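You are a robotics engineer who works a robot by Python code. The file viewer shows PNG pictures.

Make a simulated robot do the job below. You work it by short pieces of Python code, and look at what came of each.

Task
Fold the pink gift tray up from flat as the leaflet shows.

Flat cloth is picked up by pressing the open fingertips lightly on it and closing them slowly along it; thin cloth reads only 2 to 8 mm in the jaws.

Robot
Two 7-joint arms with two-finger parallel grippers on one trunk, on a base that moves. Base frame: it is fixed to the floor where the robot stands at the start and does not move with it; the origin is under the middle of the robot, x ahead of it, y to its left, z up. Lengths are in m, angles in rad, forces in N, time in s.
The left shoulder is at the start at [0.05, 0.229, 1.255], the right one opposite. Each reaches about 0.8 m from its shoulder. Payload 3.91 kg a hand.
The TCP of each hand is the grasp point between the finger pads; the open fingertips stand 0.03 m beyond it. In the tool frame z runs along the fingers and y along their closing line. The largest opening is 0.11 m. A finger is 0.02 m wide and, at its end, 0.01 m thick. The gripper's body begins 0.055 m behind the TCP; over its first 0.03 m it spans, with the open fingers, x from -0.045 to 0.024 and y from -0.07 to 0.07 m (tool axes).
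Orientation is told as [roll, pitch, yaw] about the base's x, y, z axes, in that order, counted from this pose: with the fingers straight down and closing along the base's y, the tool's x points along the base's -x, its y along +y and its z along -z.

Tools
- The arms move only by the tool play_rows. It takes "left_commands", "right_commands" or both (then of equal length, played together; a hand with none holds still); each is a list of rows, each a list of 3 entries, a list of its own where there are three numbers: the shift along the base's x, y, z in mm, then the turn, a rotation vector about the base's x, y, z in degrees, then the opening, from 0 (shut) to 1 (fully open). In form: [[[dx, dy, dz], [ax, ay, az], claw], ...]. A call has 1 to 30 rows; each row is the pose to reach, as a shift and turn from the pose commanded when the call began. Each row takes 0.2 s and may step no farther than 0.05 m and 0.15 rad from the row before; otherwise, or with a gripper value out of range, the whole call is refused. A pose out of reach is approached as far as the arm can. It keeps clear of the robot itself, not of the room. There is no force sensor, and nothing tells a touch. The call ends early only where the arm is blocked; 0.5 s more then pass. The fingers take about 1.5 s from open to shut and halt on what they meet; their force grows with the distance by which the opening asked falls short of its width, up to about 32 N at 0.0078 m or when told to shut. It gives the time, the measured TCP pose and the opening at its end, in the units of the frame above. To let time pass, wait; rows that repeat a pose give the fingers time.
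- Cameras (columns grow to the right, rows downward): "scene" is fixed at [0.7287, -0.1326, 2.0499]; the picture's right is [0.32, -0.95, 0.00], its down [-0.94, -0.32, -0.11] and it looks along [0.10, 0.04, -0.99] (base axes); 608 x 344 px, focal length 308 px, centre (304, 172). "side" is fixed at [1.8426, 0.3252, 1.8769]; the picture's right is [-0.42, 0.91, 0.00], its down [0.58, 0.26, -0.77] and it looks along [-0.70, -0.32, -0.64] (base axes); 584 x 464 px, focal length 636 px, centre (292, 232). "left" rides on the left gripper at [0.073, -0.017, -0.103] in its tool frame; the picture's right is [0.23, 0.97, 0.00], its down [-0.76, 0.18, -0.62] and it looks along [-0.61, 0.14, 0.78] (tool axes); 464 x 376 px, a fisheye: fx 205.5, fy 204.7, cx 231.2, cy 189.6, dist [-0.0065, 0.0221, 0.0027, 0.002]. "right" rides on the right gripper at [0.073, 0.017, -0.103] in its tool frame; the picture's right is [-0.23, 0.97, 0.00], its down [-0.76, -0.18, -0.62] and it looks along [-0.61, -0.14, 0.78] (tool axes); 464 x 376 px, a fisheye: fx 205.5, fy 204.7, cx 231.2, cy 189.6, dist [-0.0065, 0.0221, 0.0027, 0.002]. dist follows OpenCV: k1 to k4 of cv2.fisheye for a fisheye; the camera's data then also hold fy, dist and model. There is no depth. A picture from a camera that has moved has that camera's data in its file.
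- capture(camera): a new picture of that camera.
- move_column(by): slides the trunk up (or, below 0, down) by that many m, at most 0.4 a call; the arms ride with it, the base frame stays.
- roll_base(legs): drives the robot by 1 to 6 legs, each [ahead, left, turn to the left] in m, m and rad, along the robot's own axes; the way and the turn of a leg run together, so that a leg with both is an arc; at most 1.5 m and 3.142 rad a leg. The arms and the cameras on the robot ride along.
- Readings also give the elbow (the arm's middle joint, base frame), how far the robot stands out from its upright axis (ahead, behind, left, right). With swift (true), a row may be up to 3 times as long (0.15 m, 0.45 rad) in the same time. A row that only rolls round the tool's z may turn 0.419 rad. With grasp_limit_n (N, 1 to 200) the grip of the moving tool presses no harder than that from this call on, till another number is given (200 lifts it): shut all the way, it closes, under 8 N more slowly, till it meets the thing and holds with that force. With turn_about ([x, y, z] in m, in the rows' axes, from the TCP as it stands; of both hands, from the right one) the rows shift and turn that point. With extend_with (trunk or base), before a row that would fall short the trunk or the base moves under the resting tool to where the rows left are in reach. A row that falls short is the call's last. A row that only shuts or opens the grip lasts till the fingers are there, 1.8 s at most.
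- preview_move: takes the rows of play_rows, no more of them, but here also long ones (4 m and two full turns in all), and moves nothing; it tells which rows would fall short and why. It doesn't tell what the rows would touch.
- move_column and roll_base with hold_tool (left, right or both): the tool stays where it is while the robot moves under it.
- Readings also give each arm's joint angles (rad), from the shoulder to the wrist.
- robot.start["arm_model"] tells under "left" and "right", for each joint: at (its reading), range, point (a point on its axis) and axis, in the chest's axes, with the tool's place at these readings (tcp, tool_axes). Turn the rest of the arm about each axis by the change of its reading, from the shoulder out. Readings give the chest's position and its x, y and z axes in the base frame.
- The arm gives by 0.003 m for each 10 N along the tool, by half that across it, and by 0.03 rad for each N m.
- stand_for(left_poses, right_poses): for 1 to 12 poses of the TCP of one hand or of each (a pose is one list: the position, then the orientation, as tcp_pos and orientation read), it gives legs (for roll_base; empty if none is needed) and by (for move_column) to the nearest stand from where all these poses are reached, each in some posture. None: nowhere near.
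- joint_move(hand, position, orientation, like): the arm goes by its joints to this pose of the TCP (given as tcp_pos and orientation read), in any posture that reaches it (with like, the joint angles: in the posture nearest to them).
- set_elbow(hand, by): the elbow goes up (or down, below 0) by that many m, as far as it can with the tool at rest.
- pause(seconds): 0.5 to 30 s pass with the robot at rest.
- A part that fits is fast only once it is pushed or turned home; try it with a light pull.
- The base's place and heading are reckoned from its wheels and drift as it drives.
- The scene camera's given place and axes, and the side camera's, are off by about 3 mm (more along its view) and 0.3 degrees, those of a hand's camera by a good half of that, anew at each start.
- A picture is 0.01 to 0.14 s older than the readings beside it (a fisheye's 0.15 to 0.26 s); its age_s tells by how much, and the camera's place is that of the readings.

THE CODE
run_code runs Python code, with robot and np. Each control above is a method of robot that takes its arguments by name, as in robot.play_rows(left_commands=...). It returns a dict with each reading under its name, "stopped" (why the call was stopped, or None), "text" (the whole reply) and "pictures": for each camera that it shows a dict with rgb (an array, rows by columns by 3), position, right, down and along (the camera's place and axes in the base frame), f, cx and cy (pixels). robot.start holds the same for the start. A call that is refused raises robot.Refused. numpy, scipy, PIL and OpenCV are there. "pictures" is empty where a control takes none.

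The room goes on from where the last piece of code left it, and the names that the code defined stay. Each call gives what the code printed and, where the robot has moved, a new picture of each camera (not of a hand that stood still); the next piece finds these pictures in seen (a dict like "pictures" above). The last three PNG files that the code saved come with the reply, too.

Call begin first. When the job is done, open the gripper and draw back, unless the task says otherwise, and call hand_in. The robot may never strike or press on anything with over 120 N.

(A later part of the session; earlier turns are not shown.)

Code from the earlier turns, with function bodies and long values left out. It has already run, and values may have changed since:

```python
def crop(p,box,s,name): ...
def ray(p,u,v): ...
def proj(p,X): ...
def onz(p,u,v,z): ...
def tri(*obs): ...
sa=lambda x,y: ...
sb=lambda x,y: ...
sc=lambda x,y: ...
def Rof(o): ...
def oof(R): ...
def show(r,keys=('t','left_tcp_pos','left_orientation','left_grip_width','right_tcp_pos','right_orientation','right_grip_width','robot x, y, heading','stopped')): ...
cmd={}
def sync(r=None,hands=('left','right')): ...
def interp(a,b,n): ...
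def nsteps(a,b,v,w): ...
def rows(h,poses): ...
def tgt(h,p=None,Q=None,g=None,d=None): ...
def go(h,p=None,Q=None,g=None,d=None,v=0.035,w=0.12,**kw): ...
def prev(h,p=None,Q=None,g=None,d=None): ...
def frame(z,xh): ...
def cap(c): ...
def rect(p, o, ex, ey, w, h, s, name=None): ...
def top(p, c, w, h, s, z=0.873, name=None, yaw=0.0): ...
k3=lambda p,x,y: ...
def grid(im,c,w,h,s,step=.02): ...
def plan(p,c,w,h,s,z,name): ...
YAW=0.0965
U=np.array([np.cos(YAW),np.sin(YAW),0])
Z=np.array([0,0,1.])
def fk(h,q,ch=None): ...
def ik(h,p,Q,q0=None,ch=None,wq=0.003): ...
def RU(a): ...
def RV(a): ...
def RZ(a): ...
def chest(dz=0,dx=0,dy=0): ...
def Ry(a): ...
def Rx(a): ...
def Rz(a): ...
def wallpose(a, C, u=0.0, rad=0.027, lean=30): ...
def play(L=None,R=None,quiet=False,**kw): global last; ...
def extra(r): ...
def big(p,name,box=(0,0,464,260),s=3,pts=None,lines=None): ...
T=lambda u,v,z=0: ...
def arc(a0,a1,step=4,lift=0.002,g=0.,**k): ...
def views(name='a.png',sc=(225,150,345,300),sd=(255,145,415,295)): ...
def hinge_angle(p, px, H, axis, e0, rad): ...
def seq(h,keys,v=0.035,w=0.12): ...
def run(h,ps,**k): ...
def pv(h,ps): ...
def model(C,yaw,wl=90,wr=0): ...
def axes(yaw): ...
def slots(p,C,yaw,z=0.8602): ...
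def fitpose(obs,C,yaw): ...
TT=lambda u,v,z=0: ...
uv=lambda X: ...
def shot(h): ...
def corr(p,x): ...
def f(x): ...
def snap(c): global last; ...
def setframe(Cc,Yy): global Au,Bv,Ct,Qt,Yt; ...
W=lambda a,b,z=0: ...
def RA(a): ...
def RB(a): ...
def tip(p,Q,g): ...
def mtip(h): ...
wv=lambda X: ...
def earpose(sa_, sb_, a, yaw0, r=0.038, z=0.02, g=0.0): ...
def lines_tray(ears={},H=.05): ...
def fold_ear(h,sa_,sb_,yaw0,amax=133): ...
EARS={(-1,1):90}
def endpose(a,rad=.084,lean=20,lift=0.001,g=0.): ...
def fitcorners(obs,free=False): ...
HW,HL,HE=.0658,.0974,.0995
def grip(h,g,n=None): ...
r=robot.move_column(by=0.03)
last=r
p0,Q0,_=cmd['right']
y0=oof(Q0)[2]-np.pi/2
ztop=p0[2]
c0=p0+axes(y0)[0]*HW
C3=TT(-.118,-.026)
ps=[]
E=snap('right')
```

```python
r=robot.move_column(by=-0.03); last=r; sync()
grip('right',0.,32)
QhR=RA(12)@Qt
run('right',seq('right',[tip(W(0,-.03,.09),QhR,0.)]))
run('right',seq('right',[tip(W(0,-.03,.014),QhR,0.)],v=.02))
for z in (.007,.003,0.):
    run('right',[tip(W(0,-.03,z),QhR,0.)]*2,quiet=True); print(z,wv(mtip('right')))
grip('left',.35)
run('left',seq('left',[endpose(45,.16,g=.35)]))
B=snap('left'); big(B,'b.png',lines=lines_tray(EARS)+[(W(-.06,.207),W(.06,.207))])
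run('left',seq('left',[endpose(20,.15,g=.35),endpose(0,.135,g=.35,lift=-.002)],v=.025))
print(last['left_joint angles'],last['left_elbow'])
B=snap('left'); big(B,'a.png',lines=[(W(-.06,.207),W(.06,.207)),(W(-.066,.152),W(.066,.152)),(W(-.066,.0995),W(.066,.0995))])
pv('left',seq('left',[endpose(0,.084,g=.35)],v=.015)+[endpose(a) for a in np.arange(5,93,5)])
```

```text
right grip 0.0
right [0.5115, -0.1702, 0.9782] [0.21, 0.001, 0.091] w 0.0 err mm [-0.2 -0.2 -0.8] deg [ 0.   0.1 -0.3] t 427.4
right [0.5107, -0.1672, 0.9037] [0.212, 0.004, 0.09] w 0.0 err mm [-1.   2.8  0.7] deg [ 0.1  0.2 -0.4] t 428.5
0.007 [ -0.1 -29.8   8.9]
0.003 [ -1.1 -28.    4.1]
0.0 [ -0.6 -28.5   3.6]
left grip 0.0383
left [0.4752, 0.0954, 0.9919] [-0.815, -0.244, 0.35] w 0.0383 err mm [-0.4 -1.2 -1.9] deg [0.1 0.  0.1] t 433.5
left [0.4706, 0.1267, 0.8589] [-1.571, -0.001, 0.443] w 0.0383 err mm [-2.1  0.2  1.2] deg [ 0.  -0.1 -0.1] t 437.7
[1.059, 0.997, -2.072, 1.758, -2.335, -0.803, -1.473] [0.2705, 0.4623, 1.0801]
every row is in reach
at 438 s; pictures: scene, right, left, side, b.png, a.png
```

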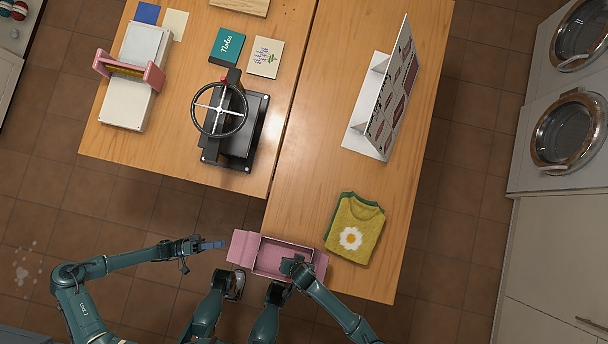

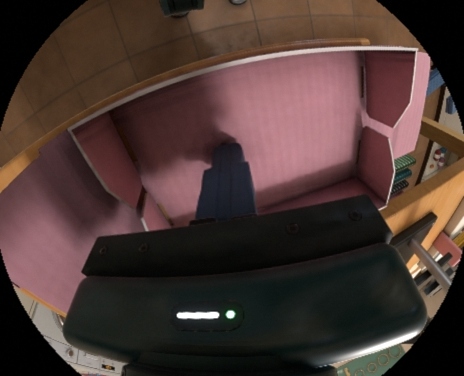

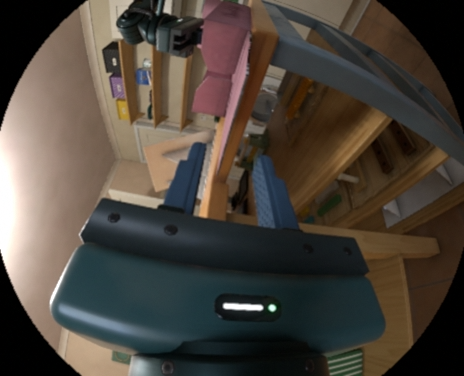

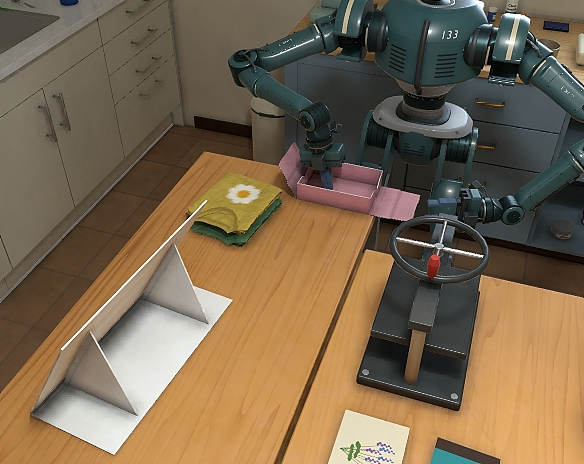

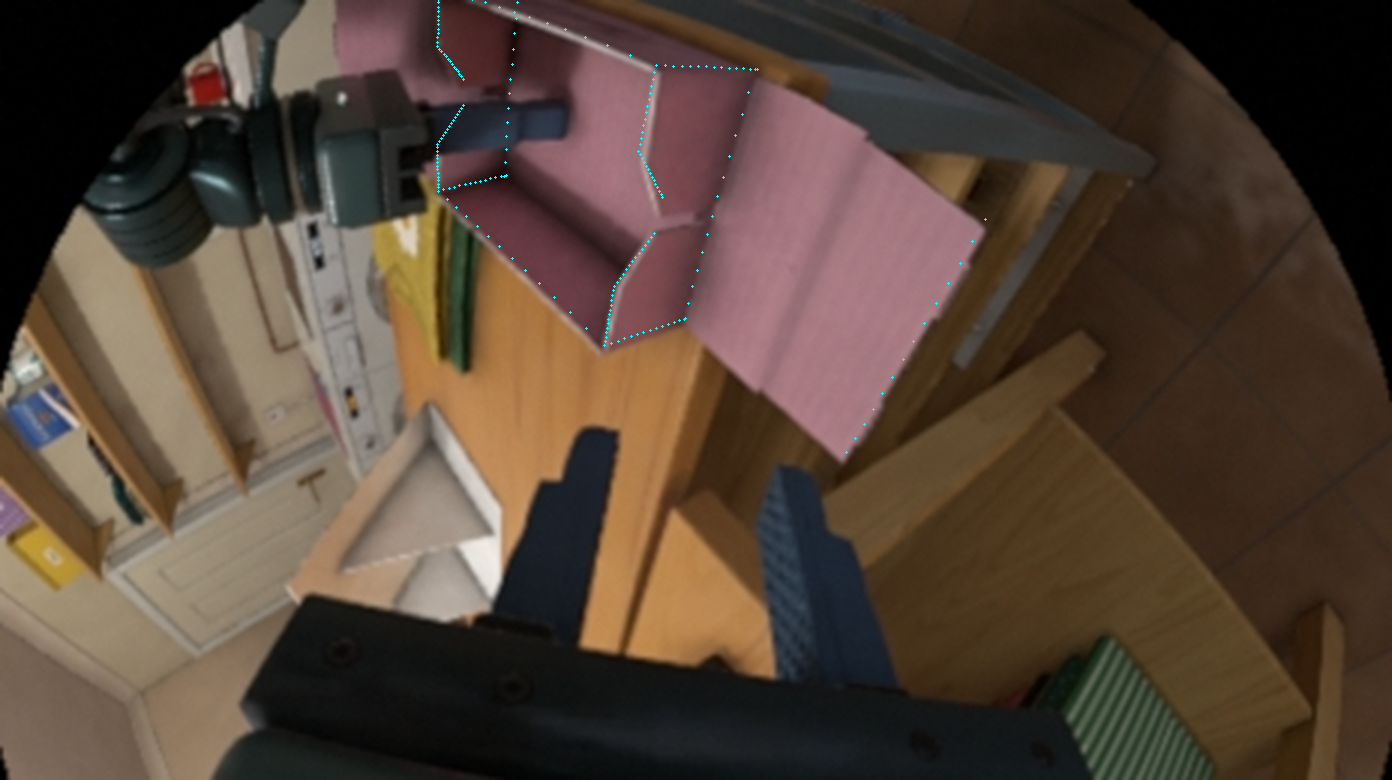

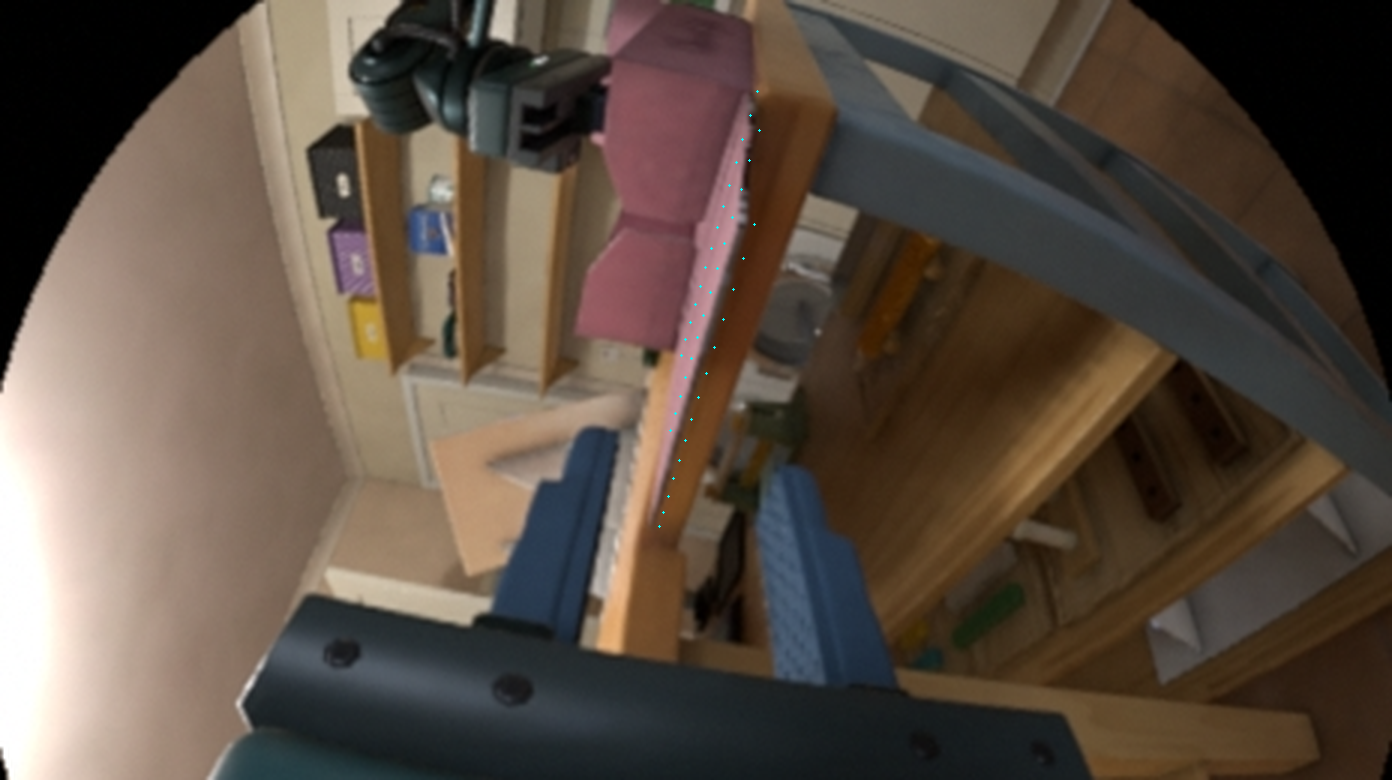

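```python
run('left',seq('left',[endpose(0,.084,g=.35,lift=0)],v=.015))
grip('left',0.,10)
run('left',[endpose(a,lift=0) for a in np.arange(4,61,4)])
E=snap('right'); big(E,'b.png',box=(232,0,464,240),s=4)
run('left',[endpose(a,lift=0) for a in np.linspace(60,92,9)[1:]])
robot.pause(seconds=1)
E=snap('right'); big(E,'a.png',box=(232,0,464,240),s=4)
views('c.png',sc=(200,190,360,320),sd=(235,115,435,245))
```

```text
left [0.4763, 0.0746, 0.8598] [-1.565, -0.004, 0.443] w 0.0383 err mm [-1.3 -1.2  0.1] deg [ 0.4 -0.1 -0.1] t 439.5
left grip 0.0016
left [0.4839, 0.0211, 0.9573] [-0.549, -0.302, 0.273] w 0.0016 err mm [0.9 1.2 0.4] deg [ 0.1 -0.  -0.2] t 445.9
left [0.4869, -0.0388, 0.9714] [0.037, -0.345, 0.084] w 0.0016 err mm [-1.9  1.  -0.4] deg [-0.   0.2  0. ] t 448.6
at 450 s; pictures: scene, left, side, b.png, a.png, c.png
```

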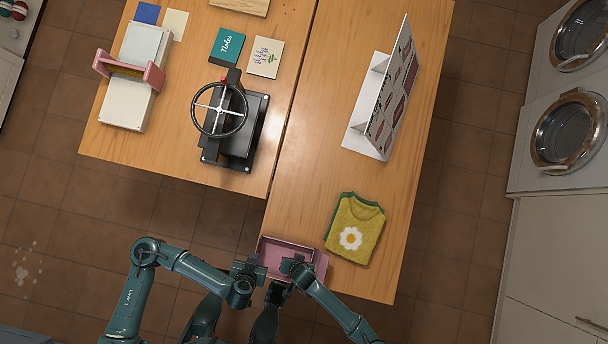

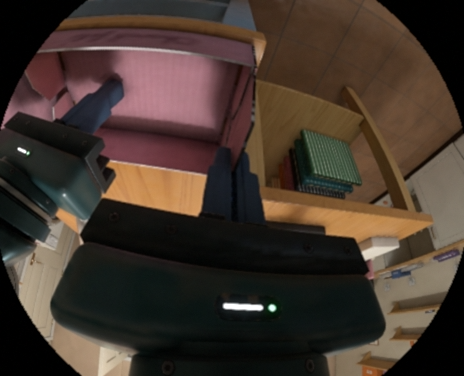

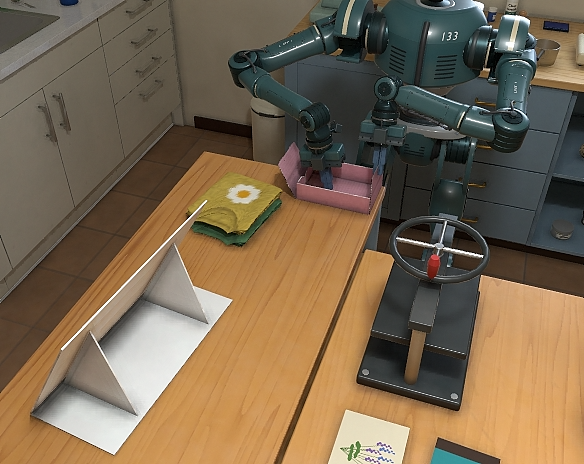

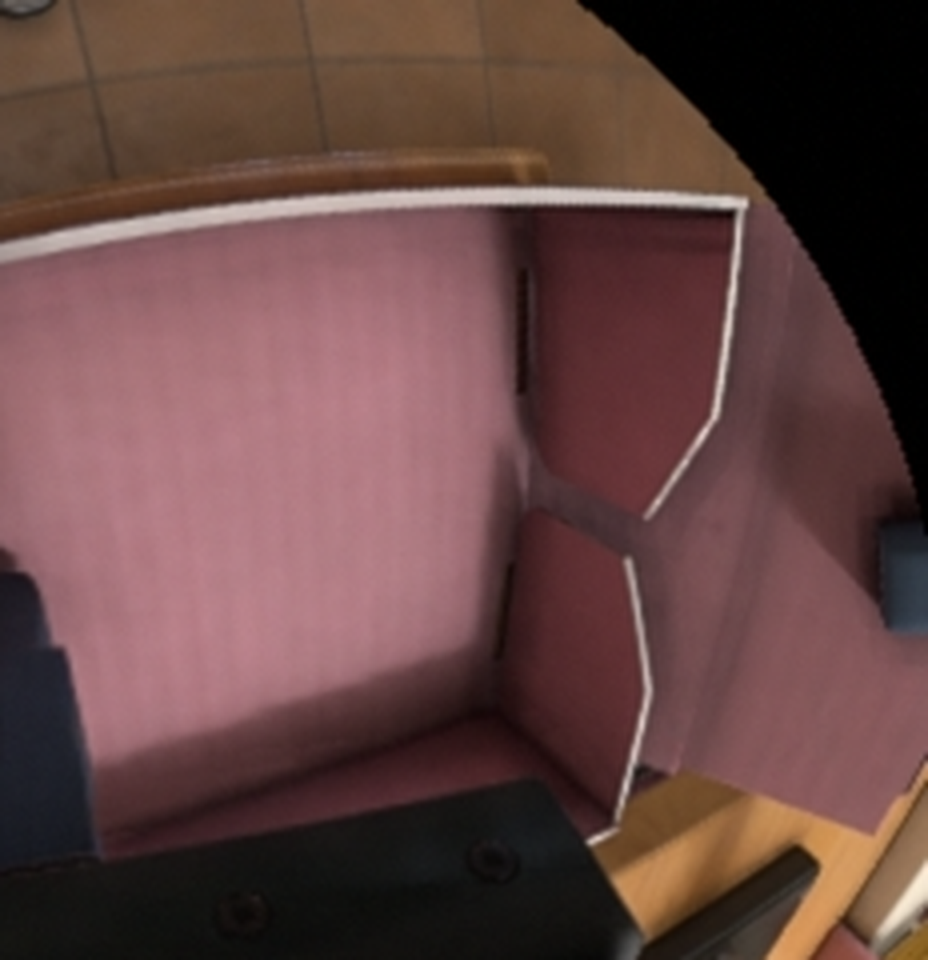

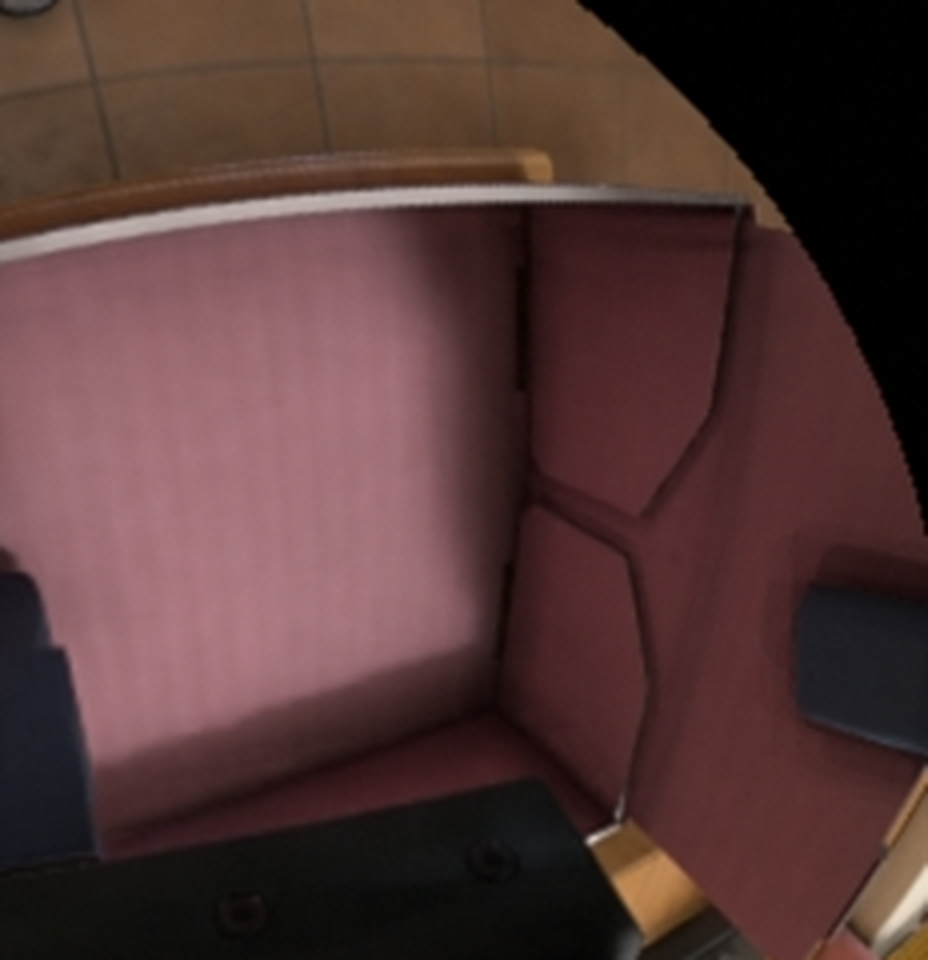

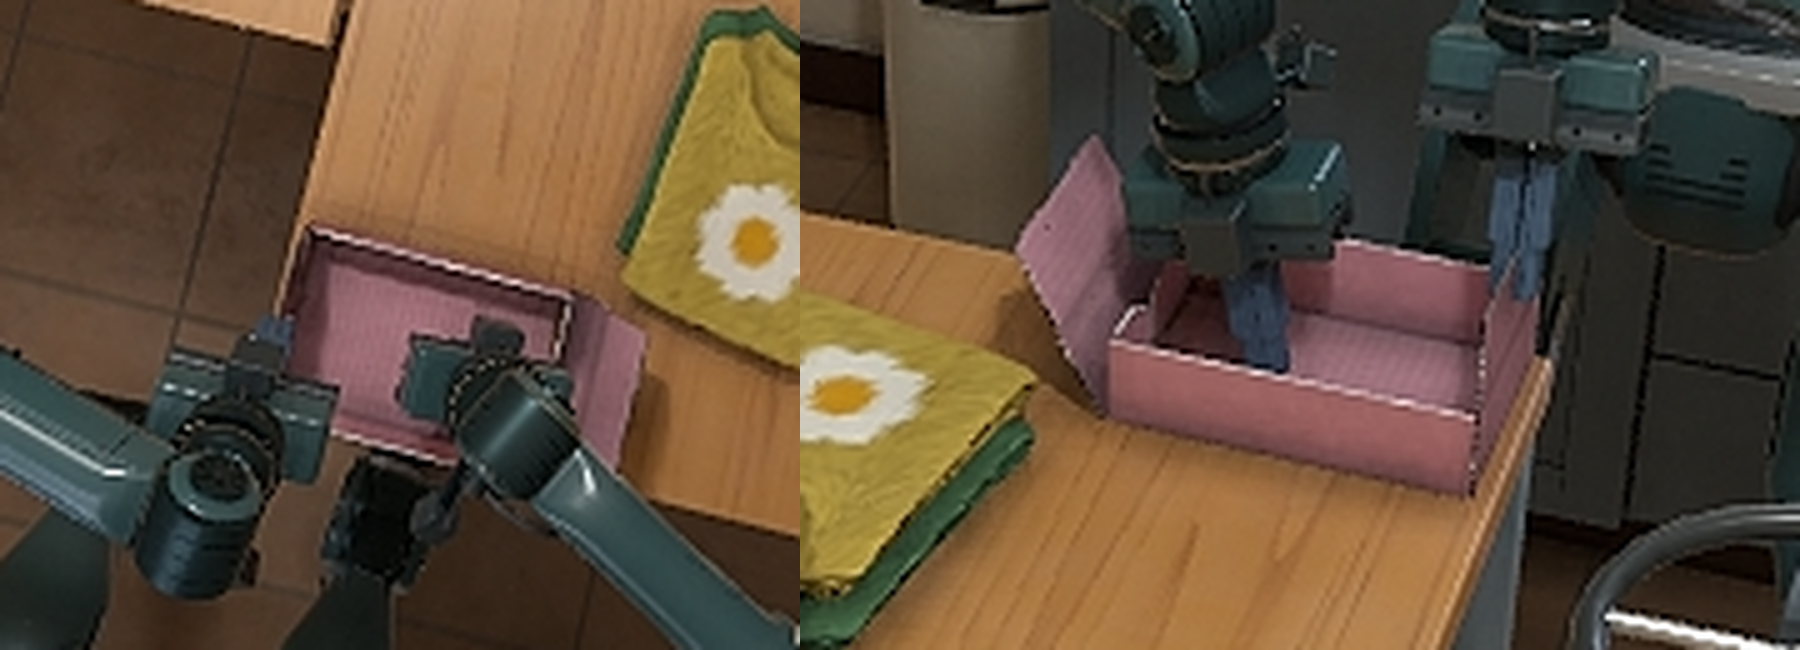

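```python
run('left',[endpose(a,lift=0) for a in np.linspace(92,62,9)[1:]])
grip('left',.4,32)
run('left',seq('left',[endpose(62,.135,g=.4)],v=.02))
def rollpose(sb_,P,tau,w):
    # P=(s,z): pad-side tip edge of the inner finger; s inward from the end crease
    t=np.radians(tau); m=np.array(P)-w/2*np.array([np.cos(t),np.sin(t)])
    return tip(W(0,sb_*(HE-m[0]),m[1]),RA(-sb_*tau)@Qt,w/.11)
def flapP(phi,r,tau,wall=90):
    f=np.radians(phi); root=np.array([0,.052])+.0045*np.array([np.sin(f/2),np.cos(f/2)])
    P=root+r*np.array([np.sin(f),np.cos(f)])+(.001+max(0,.009*np.cos(f+np.radians(tau))))*np.array([-np.cos(f),np.sin(f)])
    a=np.radians(90-wall); return np.array([[np.cos(a),-np.sin(a)],[np.sin(a),np.cos(a)]])@P
def lines_flap(sb_,phi,wall=90):
    f=np.radians(phi); a=np.radians(90-wall); M=np.array([[np.cos(a),-np.sin(a)],[np.sin(a),np.cos(a)]])
    top_=np.array([0,.052]); root=top_+.0045*np.array([np.sin(f/2),np.cos(f/2)]); e=root+.051*np.array([np.sin(f),np.cos(f)])
    X=lambda a_,q:W(a_,sb_*(HE-(M@q)[0]),(M@q)[1])
    return [(X(-.06,e),X(.06,e)),(X(-.06,e),X(-.06,root)),(X(.06,e),X(.06,root)),(X(-.066,top_),X(.066,top_)),(X(-.066,top_),X(-.066,top_*0))]
W0=.05
run('left',seq('left',[rollpose(1,flapP(0,.075,30,52),30,W0)],v=.025))
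grip('left',W0/.11)
B=snap('left'); big(B,'a.png',lines=lines_tray(EARS)+lines_flap(1,0,60))
run('left',seq('left',[rollpose(1,flapP(0,.030,30,52),30,W0)],v=.015))
B=snap('left'); big(B,'b.png',lines=lines_tray(EARS)+lines_flap(1,0,60))
views('c.png',sc=(200,190,360,320),sd=(275,125,455,245))
```

```text
left [0.4838, 0.0166, 0.9596] [-0.515, -0.306, 0.263] w 0.0015 err mm [0.4 0.1 0.8] deg [-0.   0.  -0.2] t 452.1
left grip 0.0439
left [0.4784, 0.0419, 1.006] [-0.515, -0.306, 0.266] w 0.0439 err mm [-2.7  1.5  1.2] deg [-0.  0.  0.] t 454.5
left [0.4853, 0.0903, 0.9749] [-0.526, 0.0, 0.101] w 0.05 err mm [-1.4  1.3  3.5] deg [-0.1 -0.   0.3] t 455.6
left grip 0.05
left [0.4884, 0.0609, 0.9378] [-0.522, -0.001, 0.101] w 0.05 err mm [-0.9 -0.6  1.9] deg [ 0.1 -0.   0.3] t 457.8
at 458 s; pictures: scene, left, side, a.png, b.png, c.png
```

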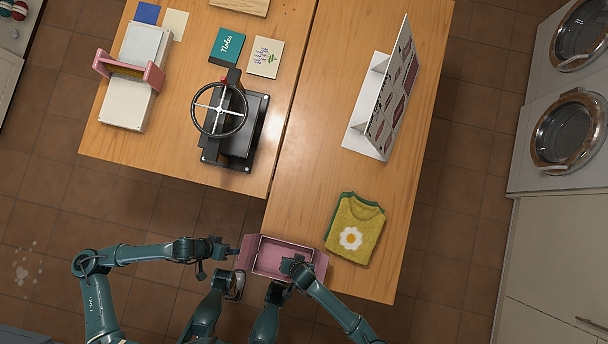

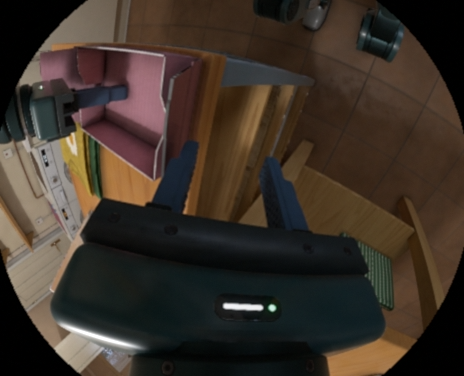

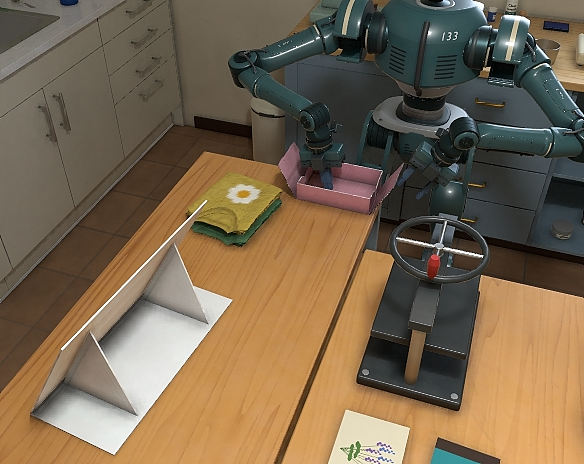

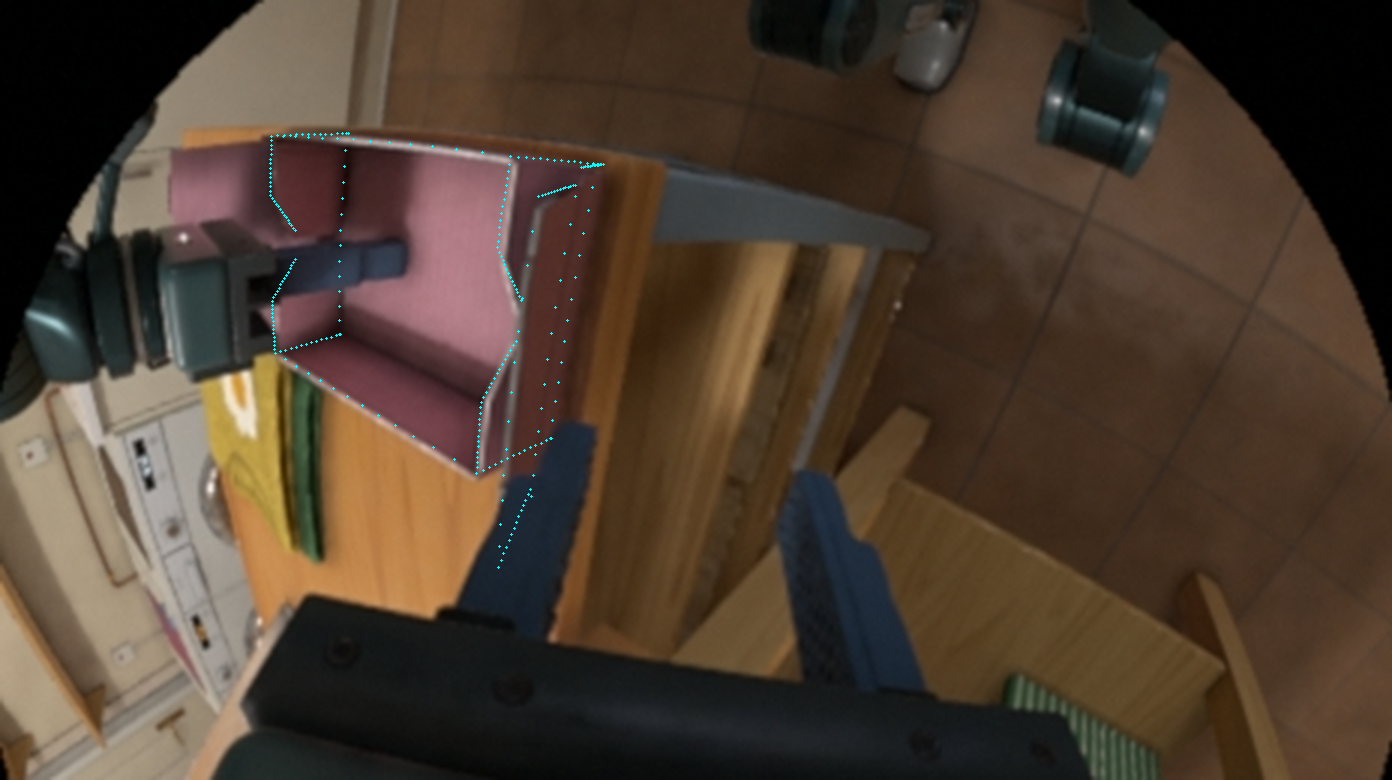

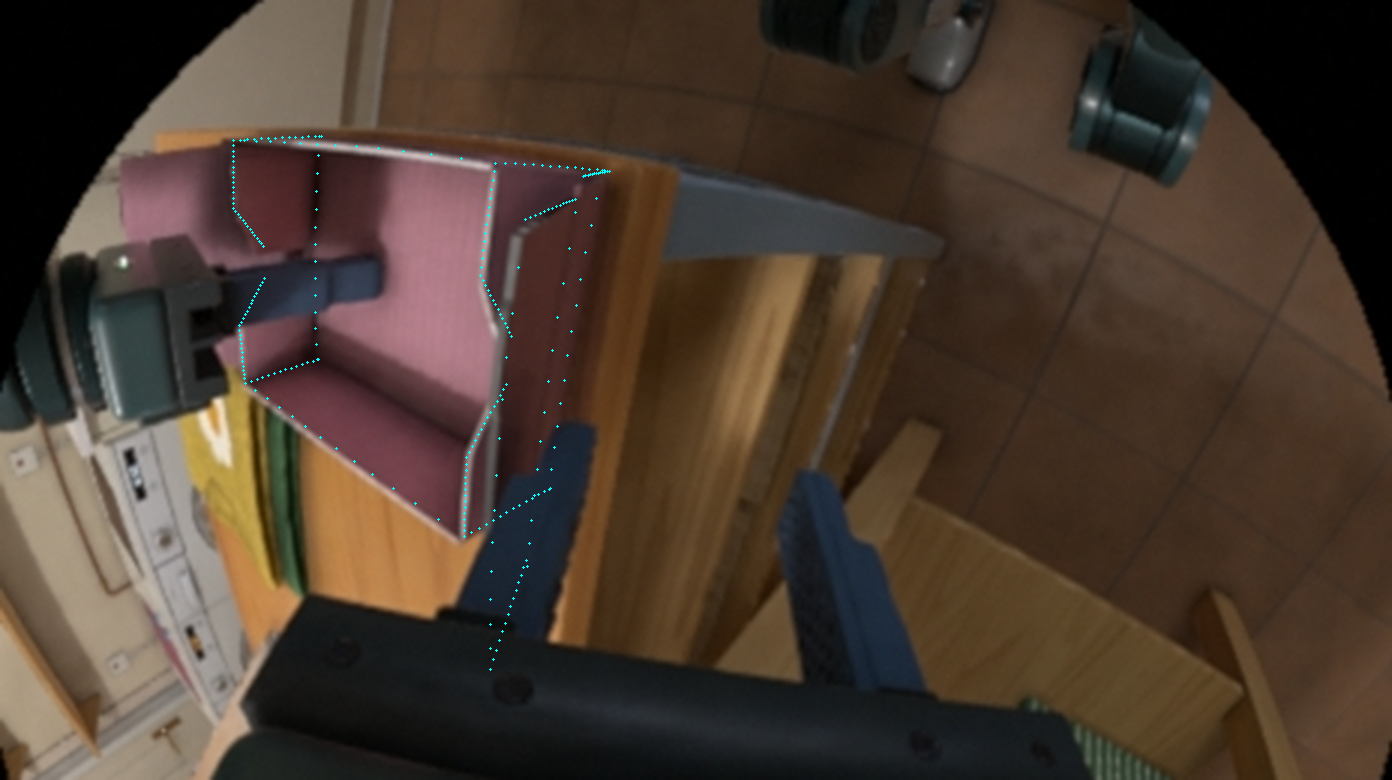

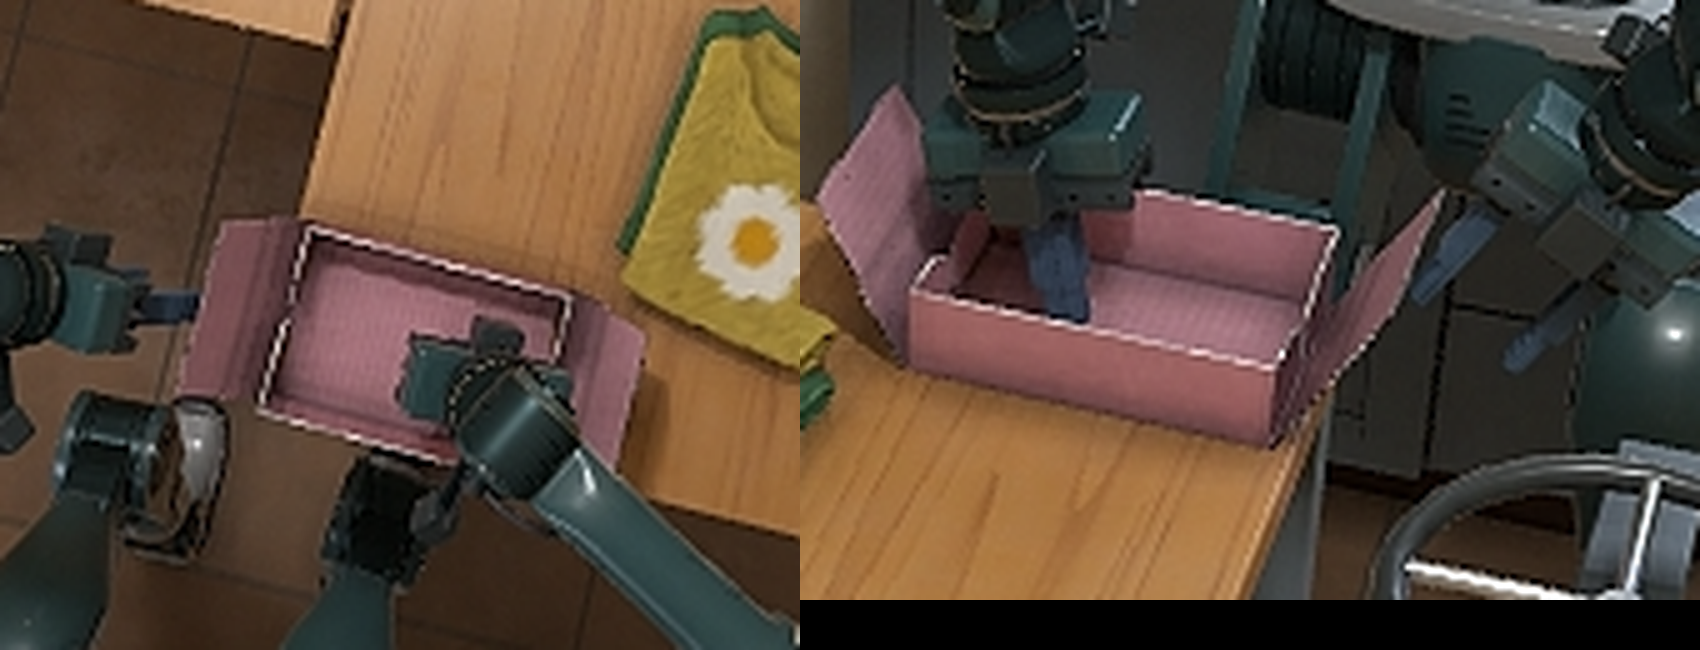

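```python
setframe(Ct+Au*.002,Yt)
ps=[rollpose(1,flapP(0,.030,30,wl),30,W0) for wl in np.linspace(52,90,9)[1:]]
ps+=[rollpose(1,flapP(f,.030+.004*f/90,30),30,W0) for f in np.arange(6,61,6)]
run('left',ps)
def look(h,sb_,phi):
    p=snap(h); big(p,'a.png',box=(60,0,400,240),s=4,lines=lines_tray(EARS)+lines_flap(sb_,phi))
    q=snap('right' if h=='left' else 'left'); big(q,'b.png',box=(232,0,464,240) if h=='left' else (0,0,232,240),s=4)
    views('c.png',sc=(220,200,360,320),sd=(255,125,435,245)); return p,q
B,E=look('left',1,60)
```

```text
left [0.4993, -0.026, 0.9467] [-0.525, -0.003, 0.1] w 0.05 err mm [-0.7  2.1  0.4] deg [-0.1 -0.2  0.2] t 462.3
at 463 s; pictures: scene, left, side, a.png, b.png, c.png
```

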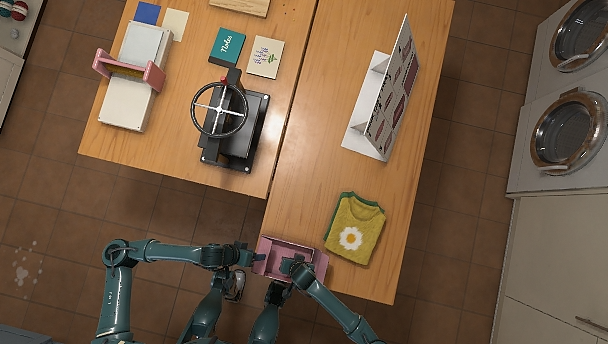

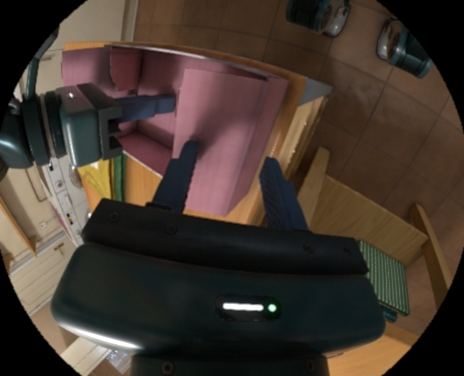

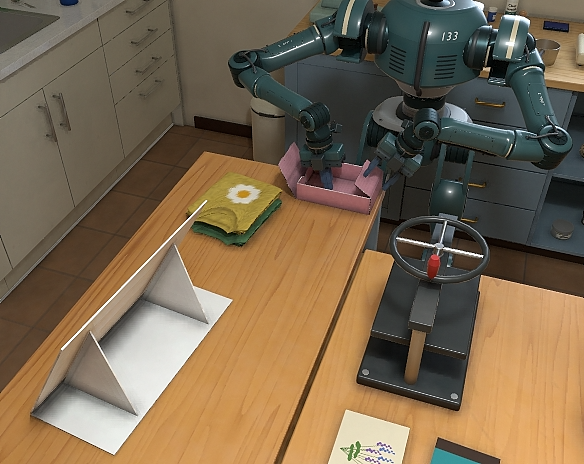

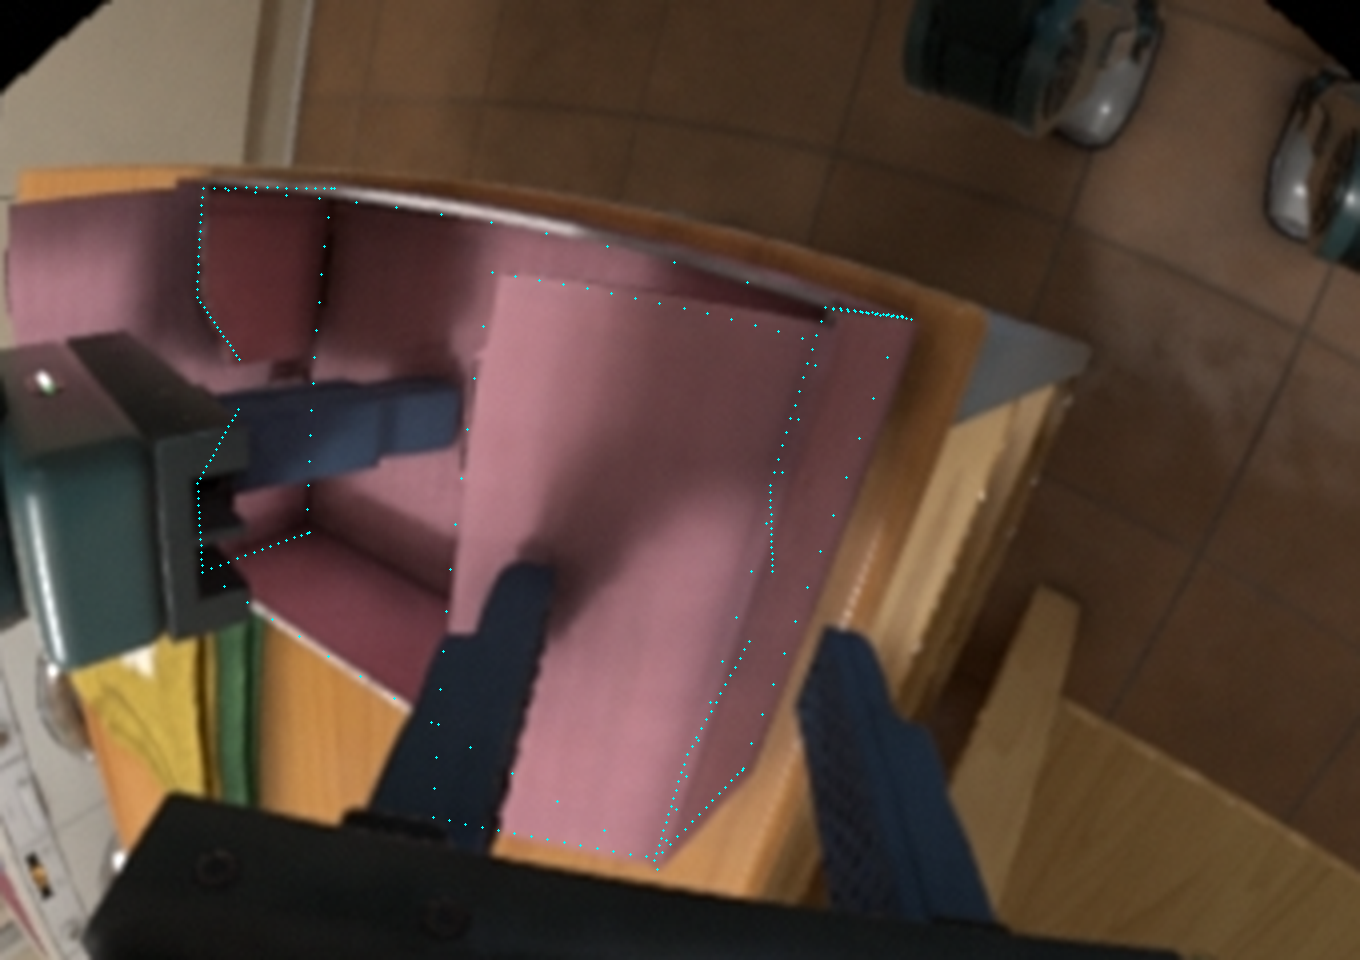

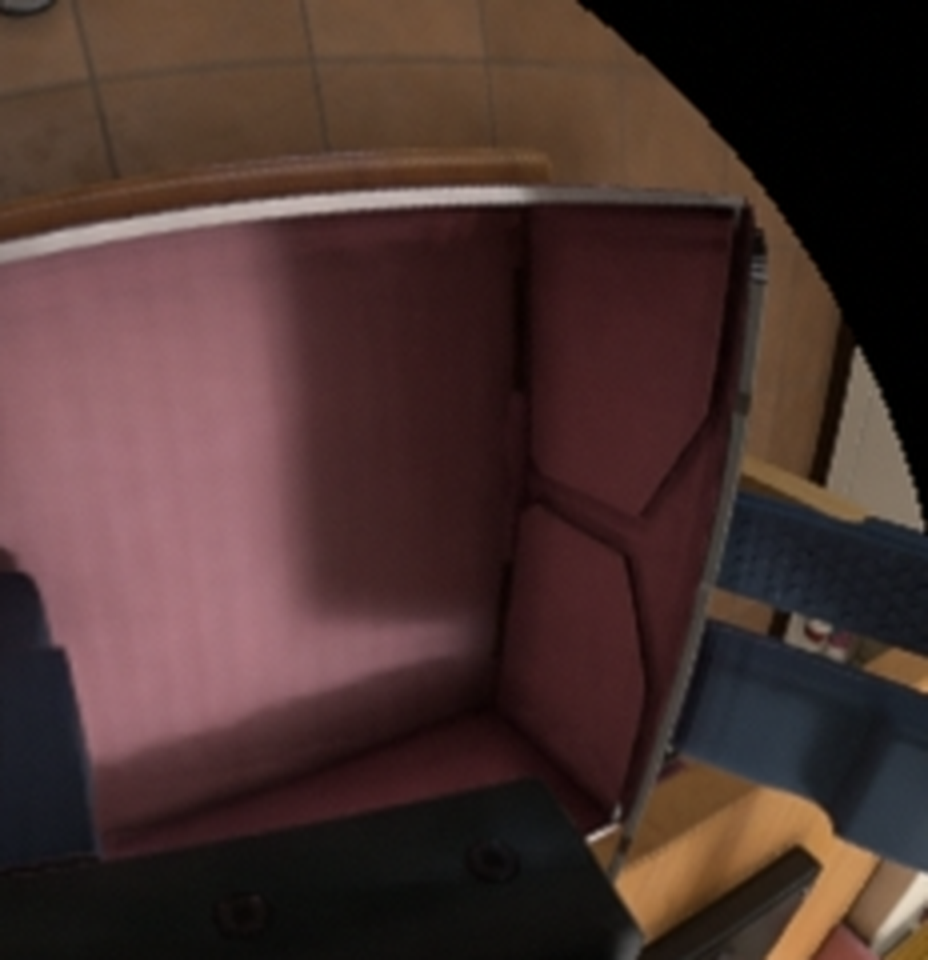

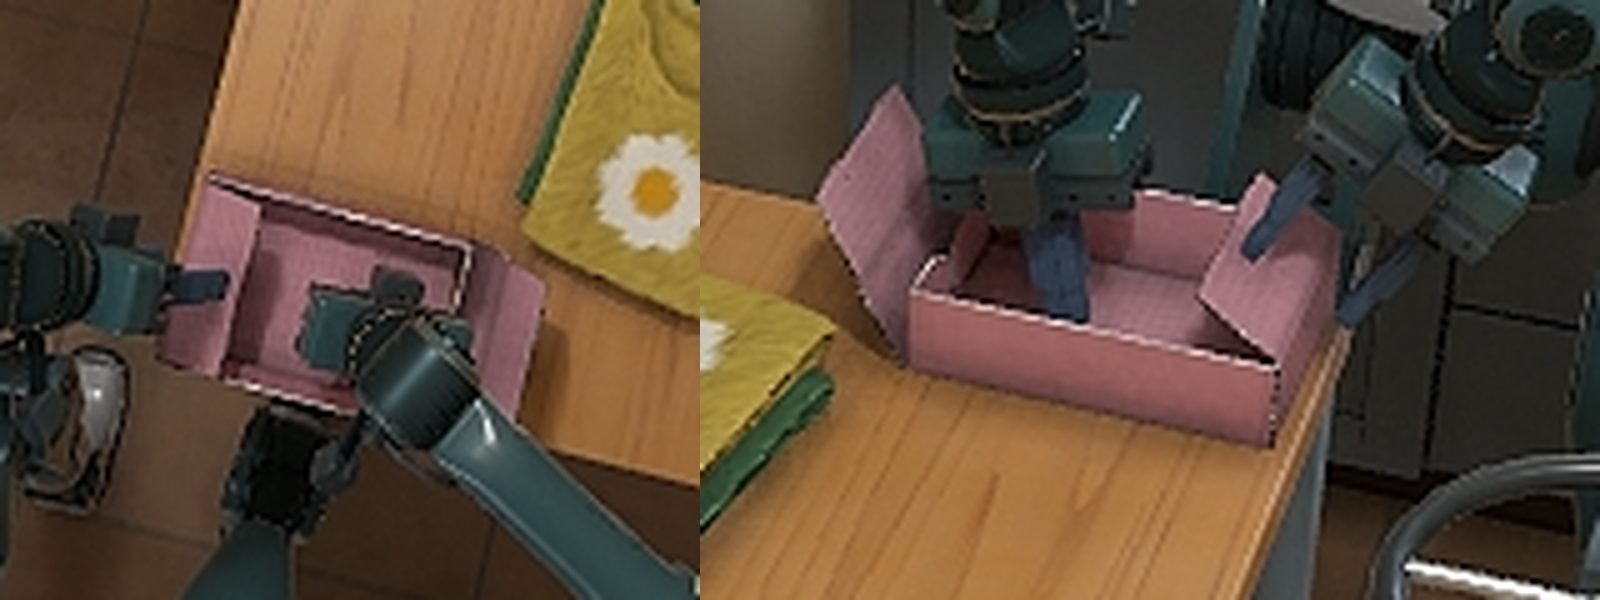

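```python
ps=[rollpose(1,flapP(f,.030+.004*min(f,100)/90,30),30,W0 if f<88 else .046) for f in np.arange(66,103,6)]
run('left',ps)
B,E=look('left',1,102)
```

```text
left [0.5009, -0.0362, 0.9239] [-0.527, -0.003, 0.098] w 0.0462 err mm [0.  1.  1.1] deg [-0.2 -0.2  0.1] t 465.1
at 466 s; pictures: scene, left, side, a.png, b.png, c.png
```

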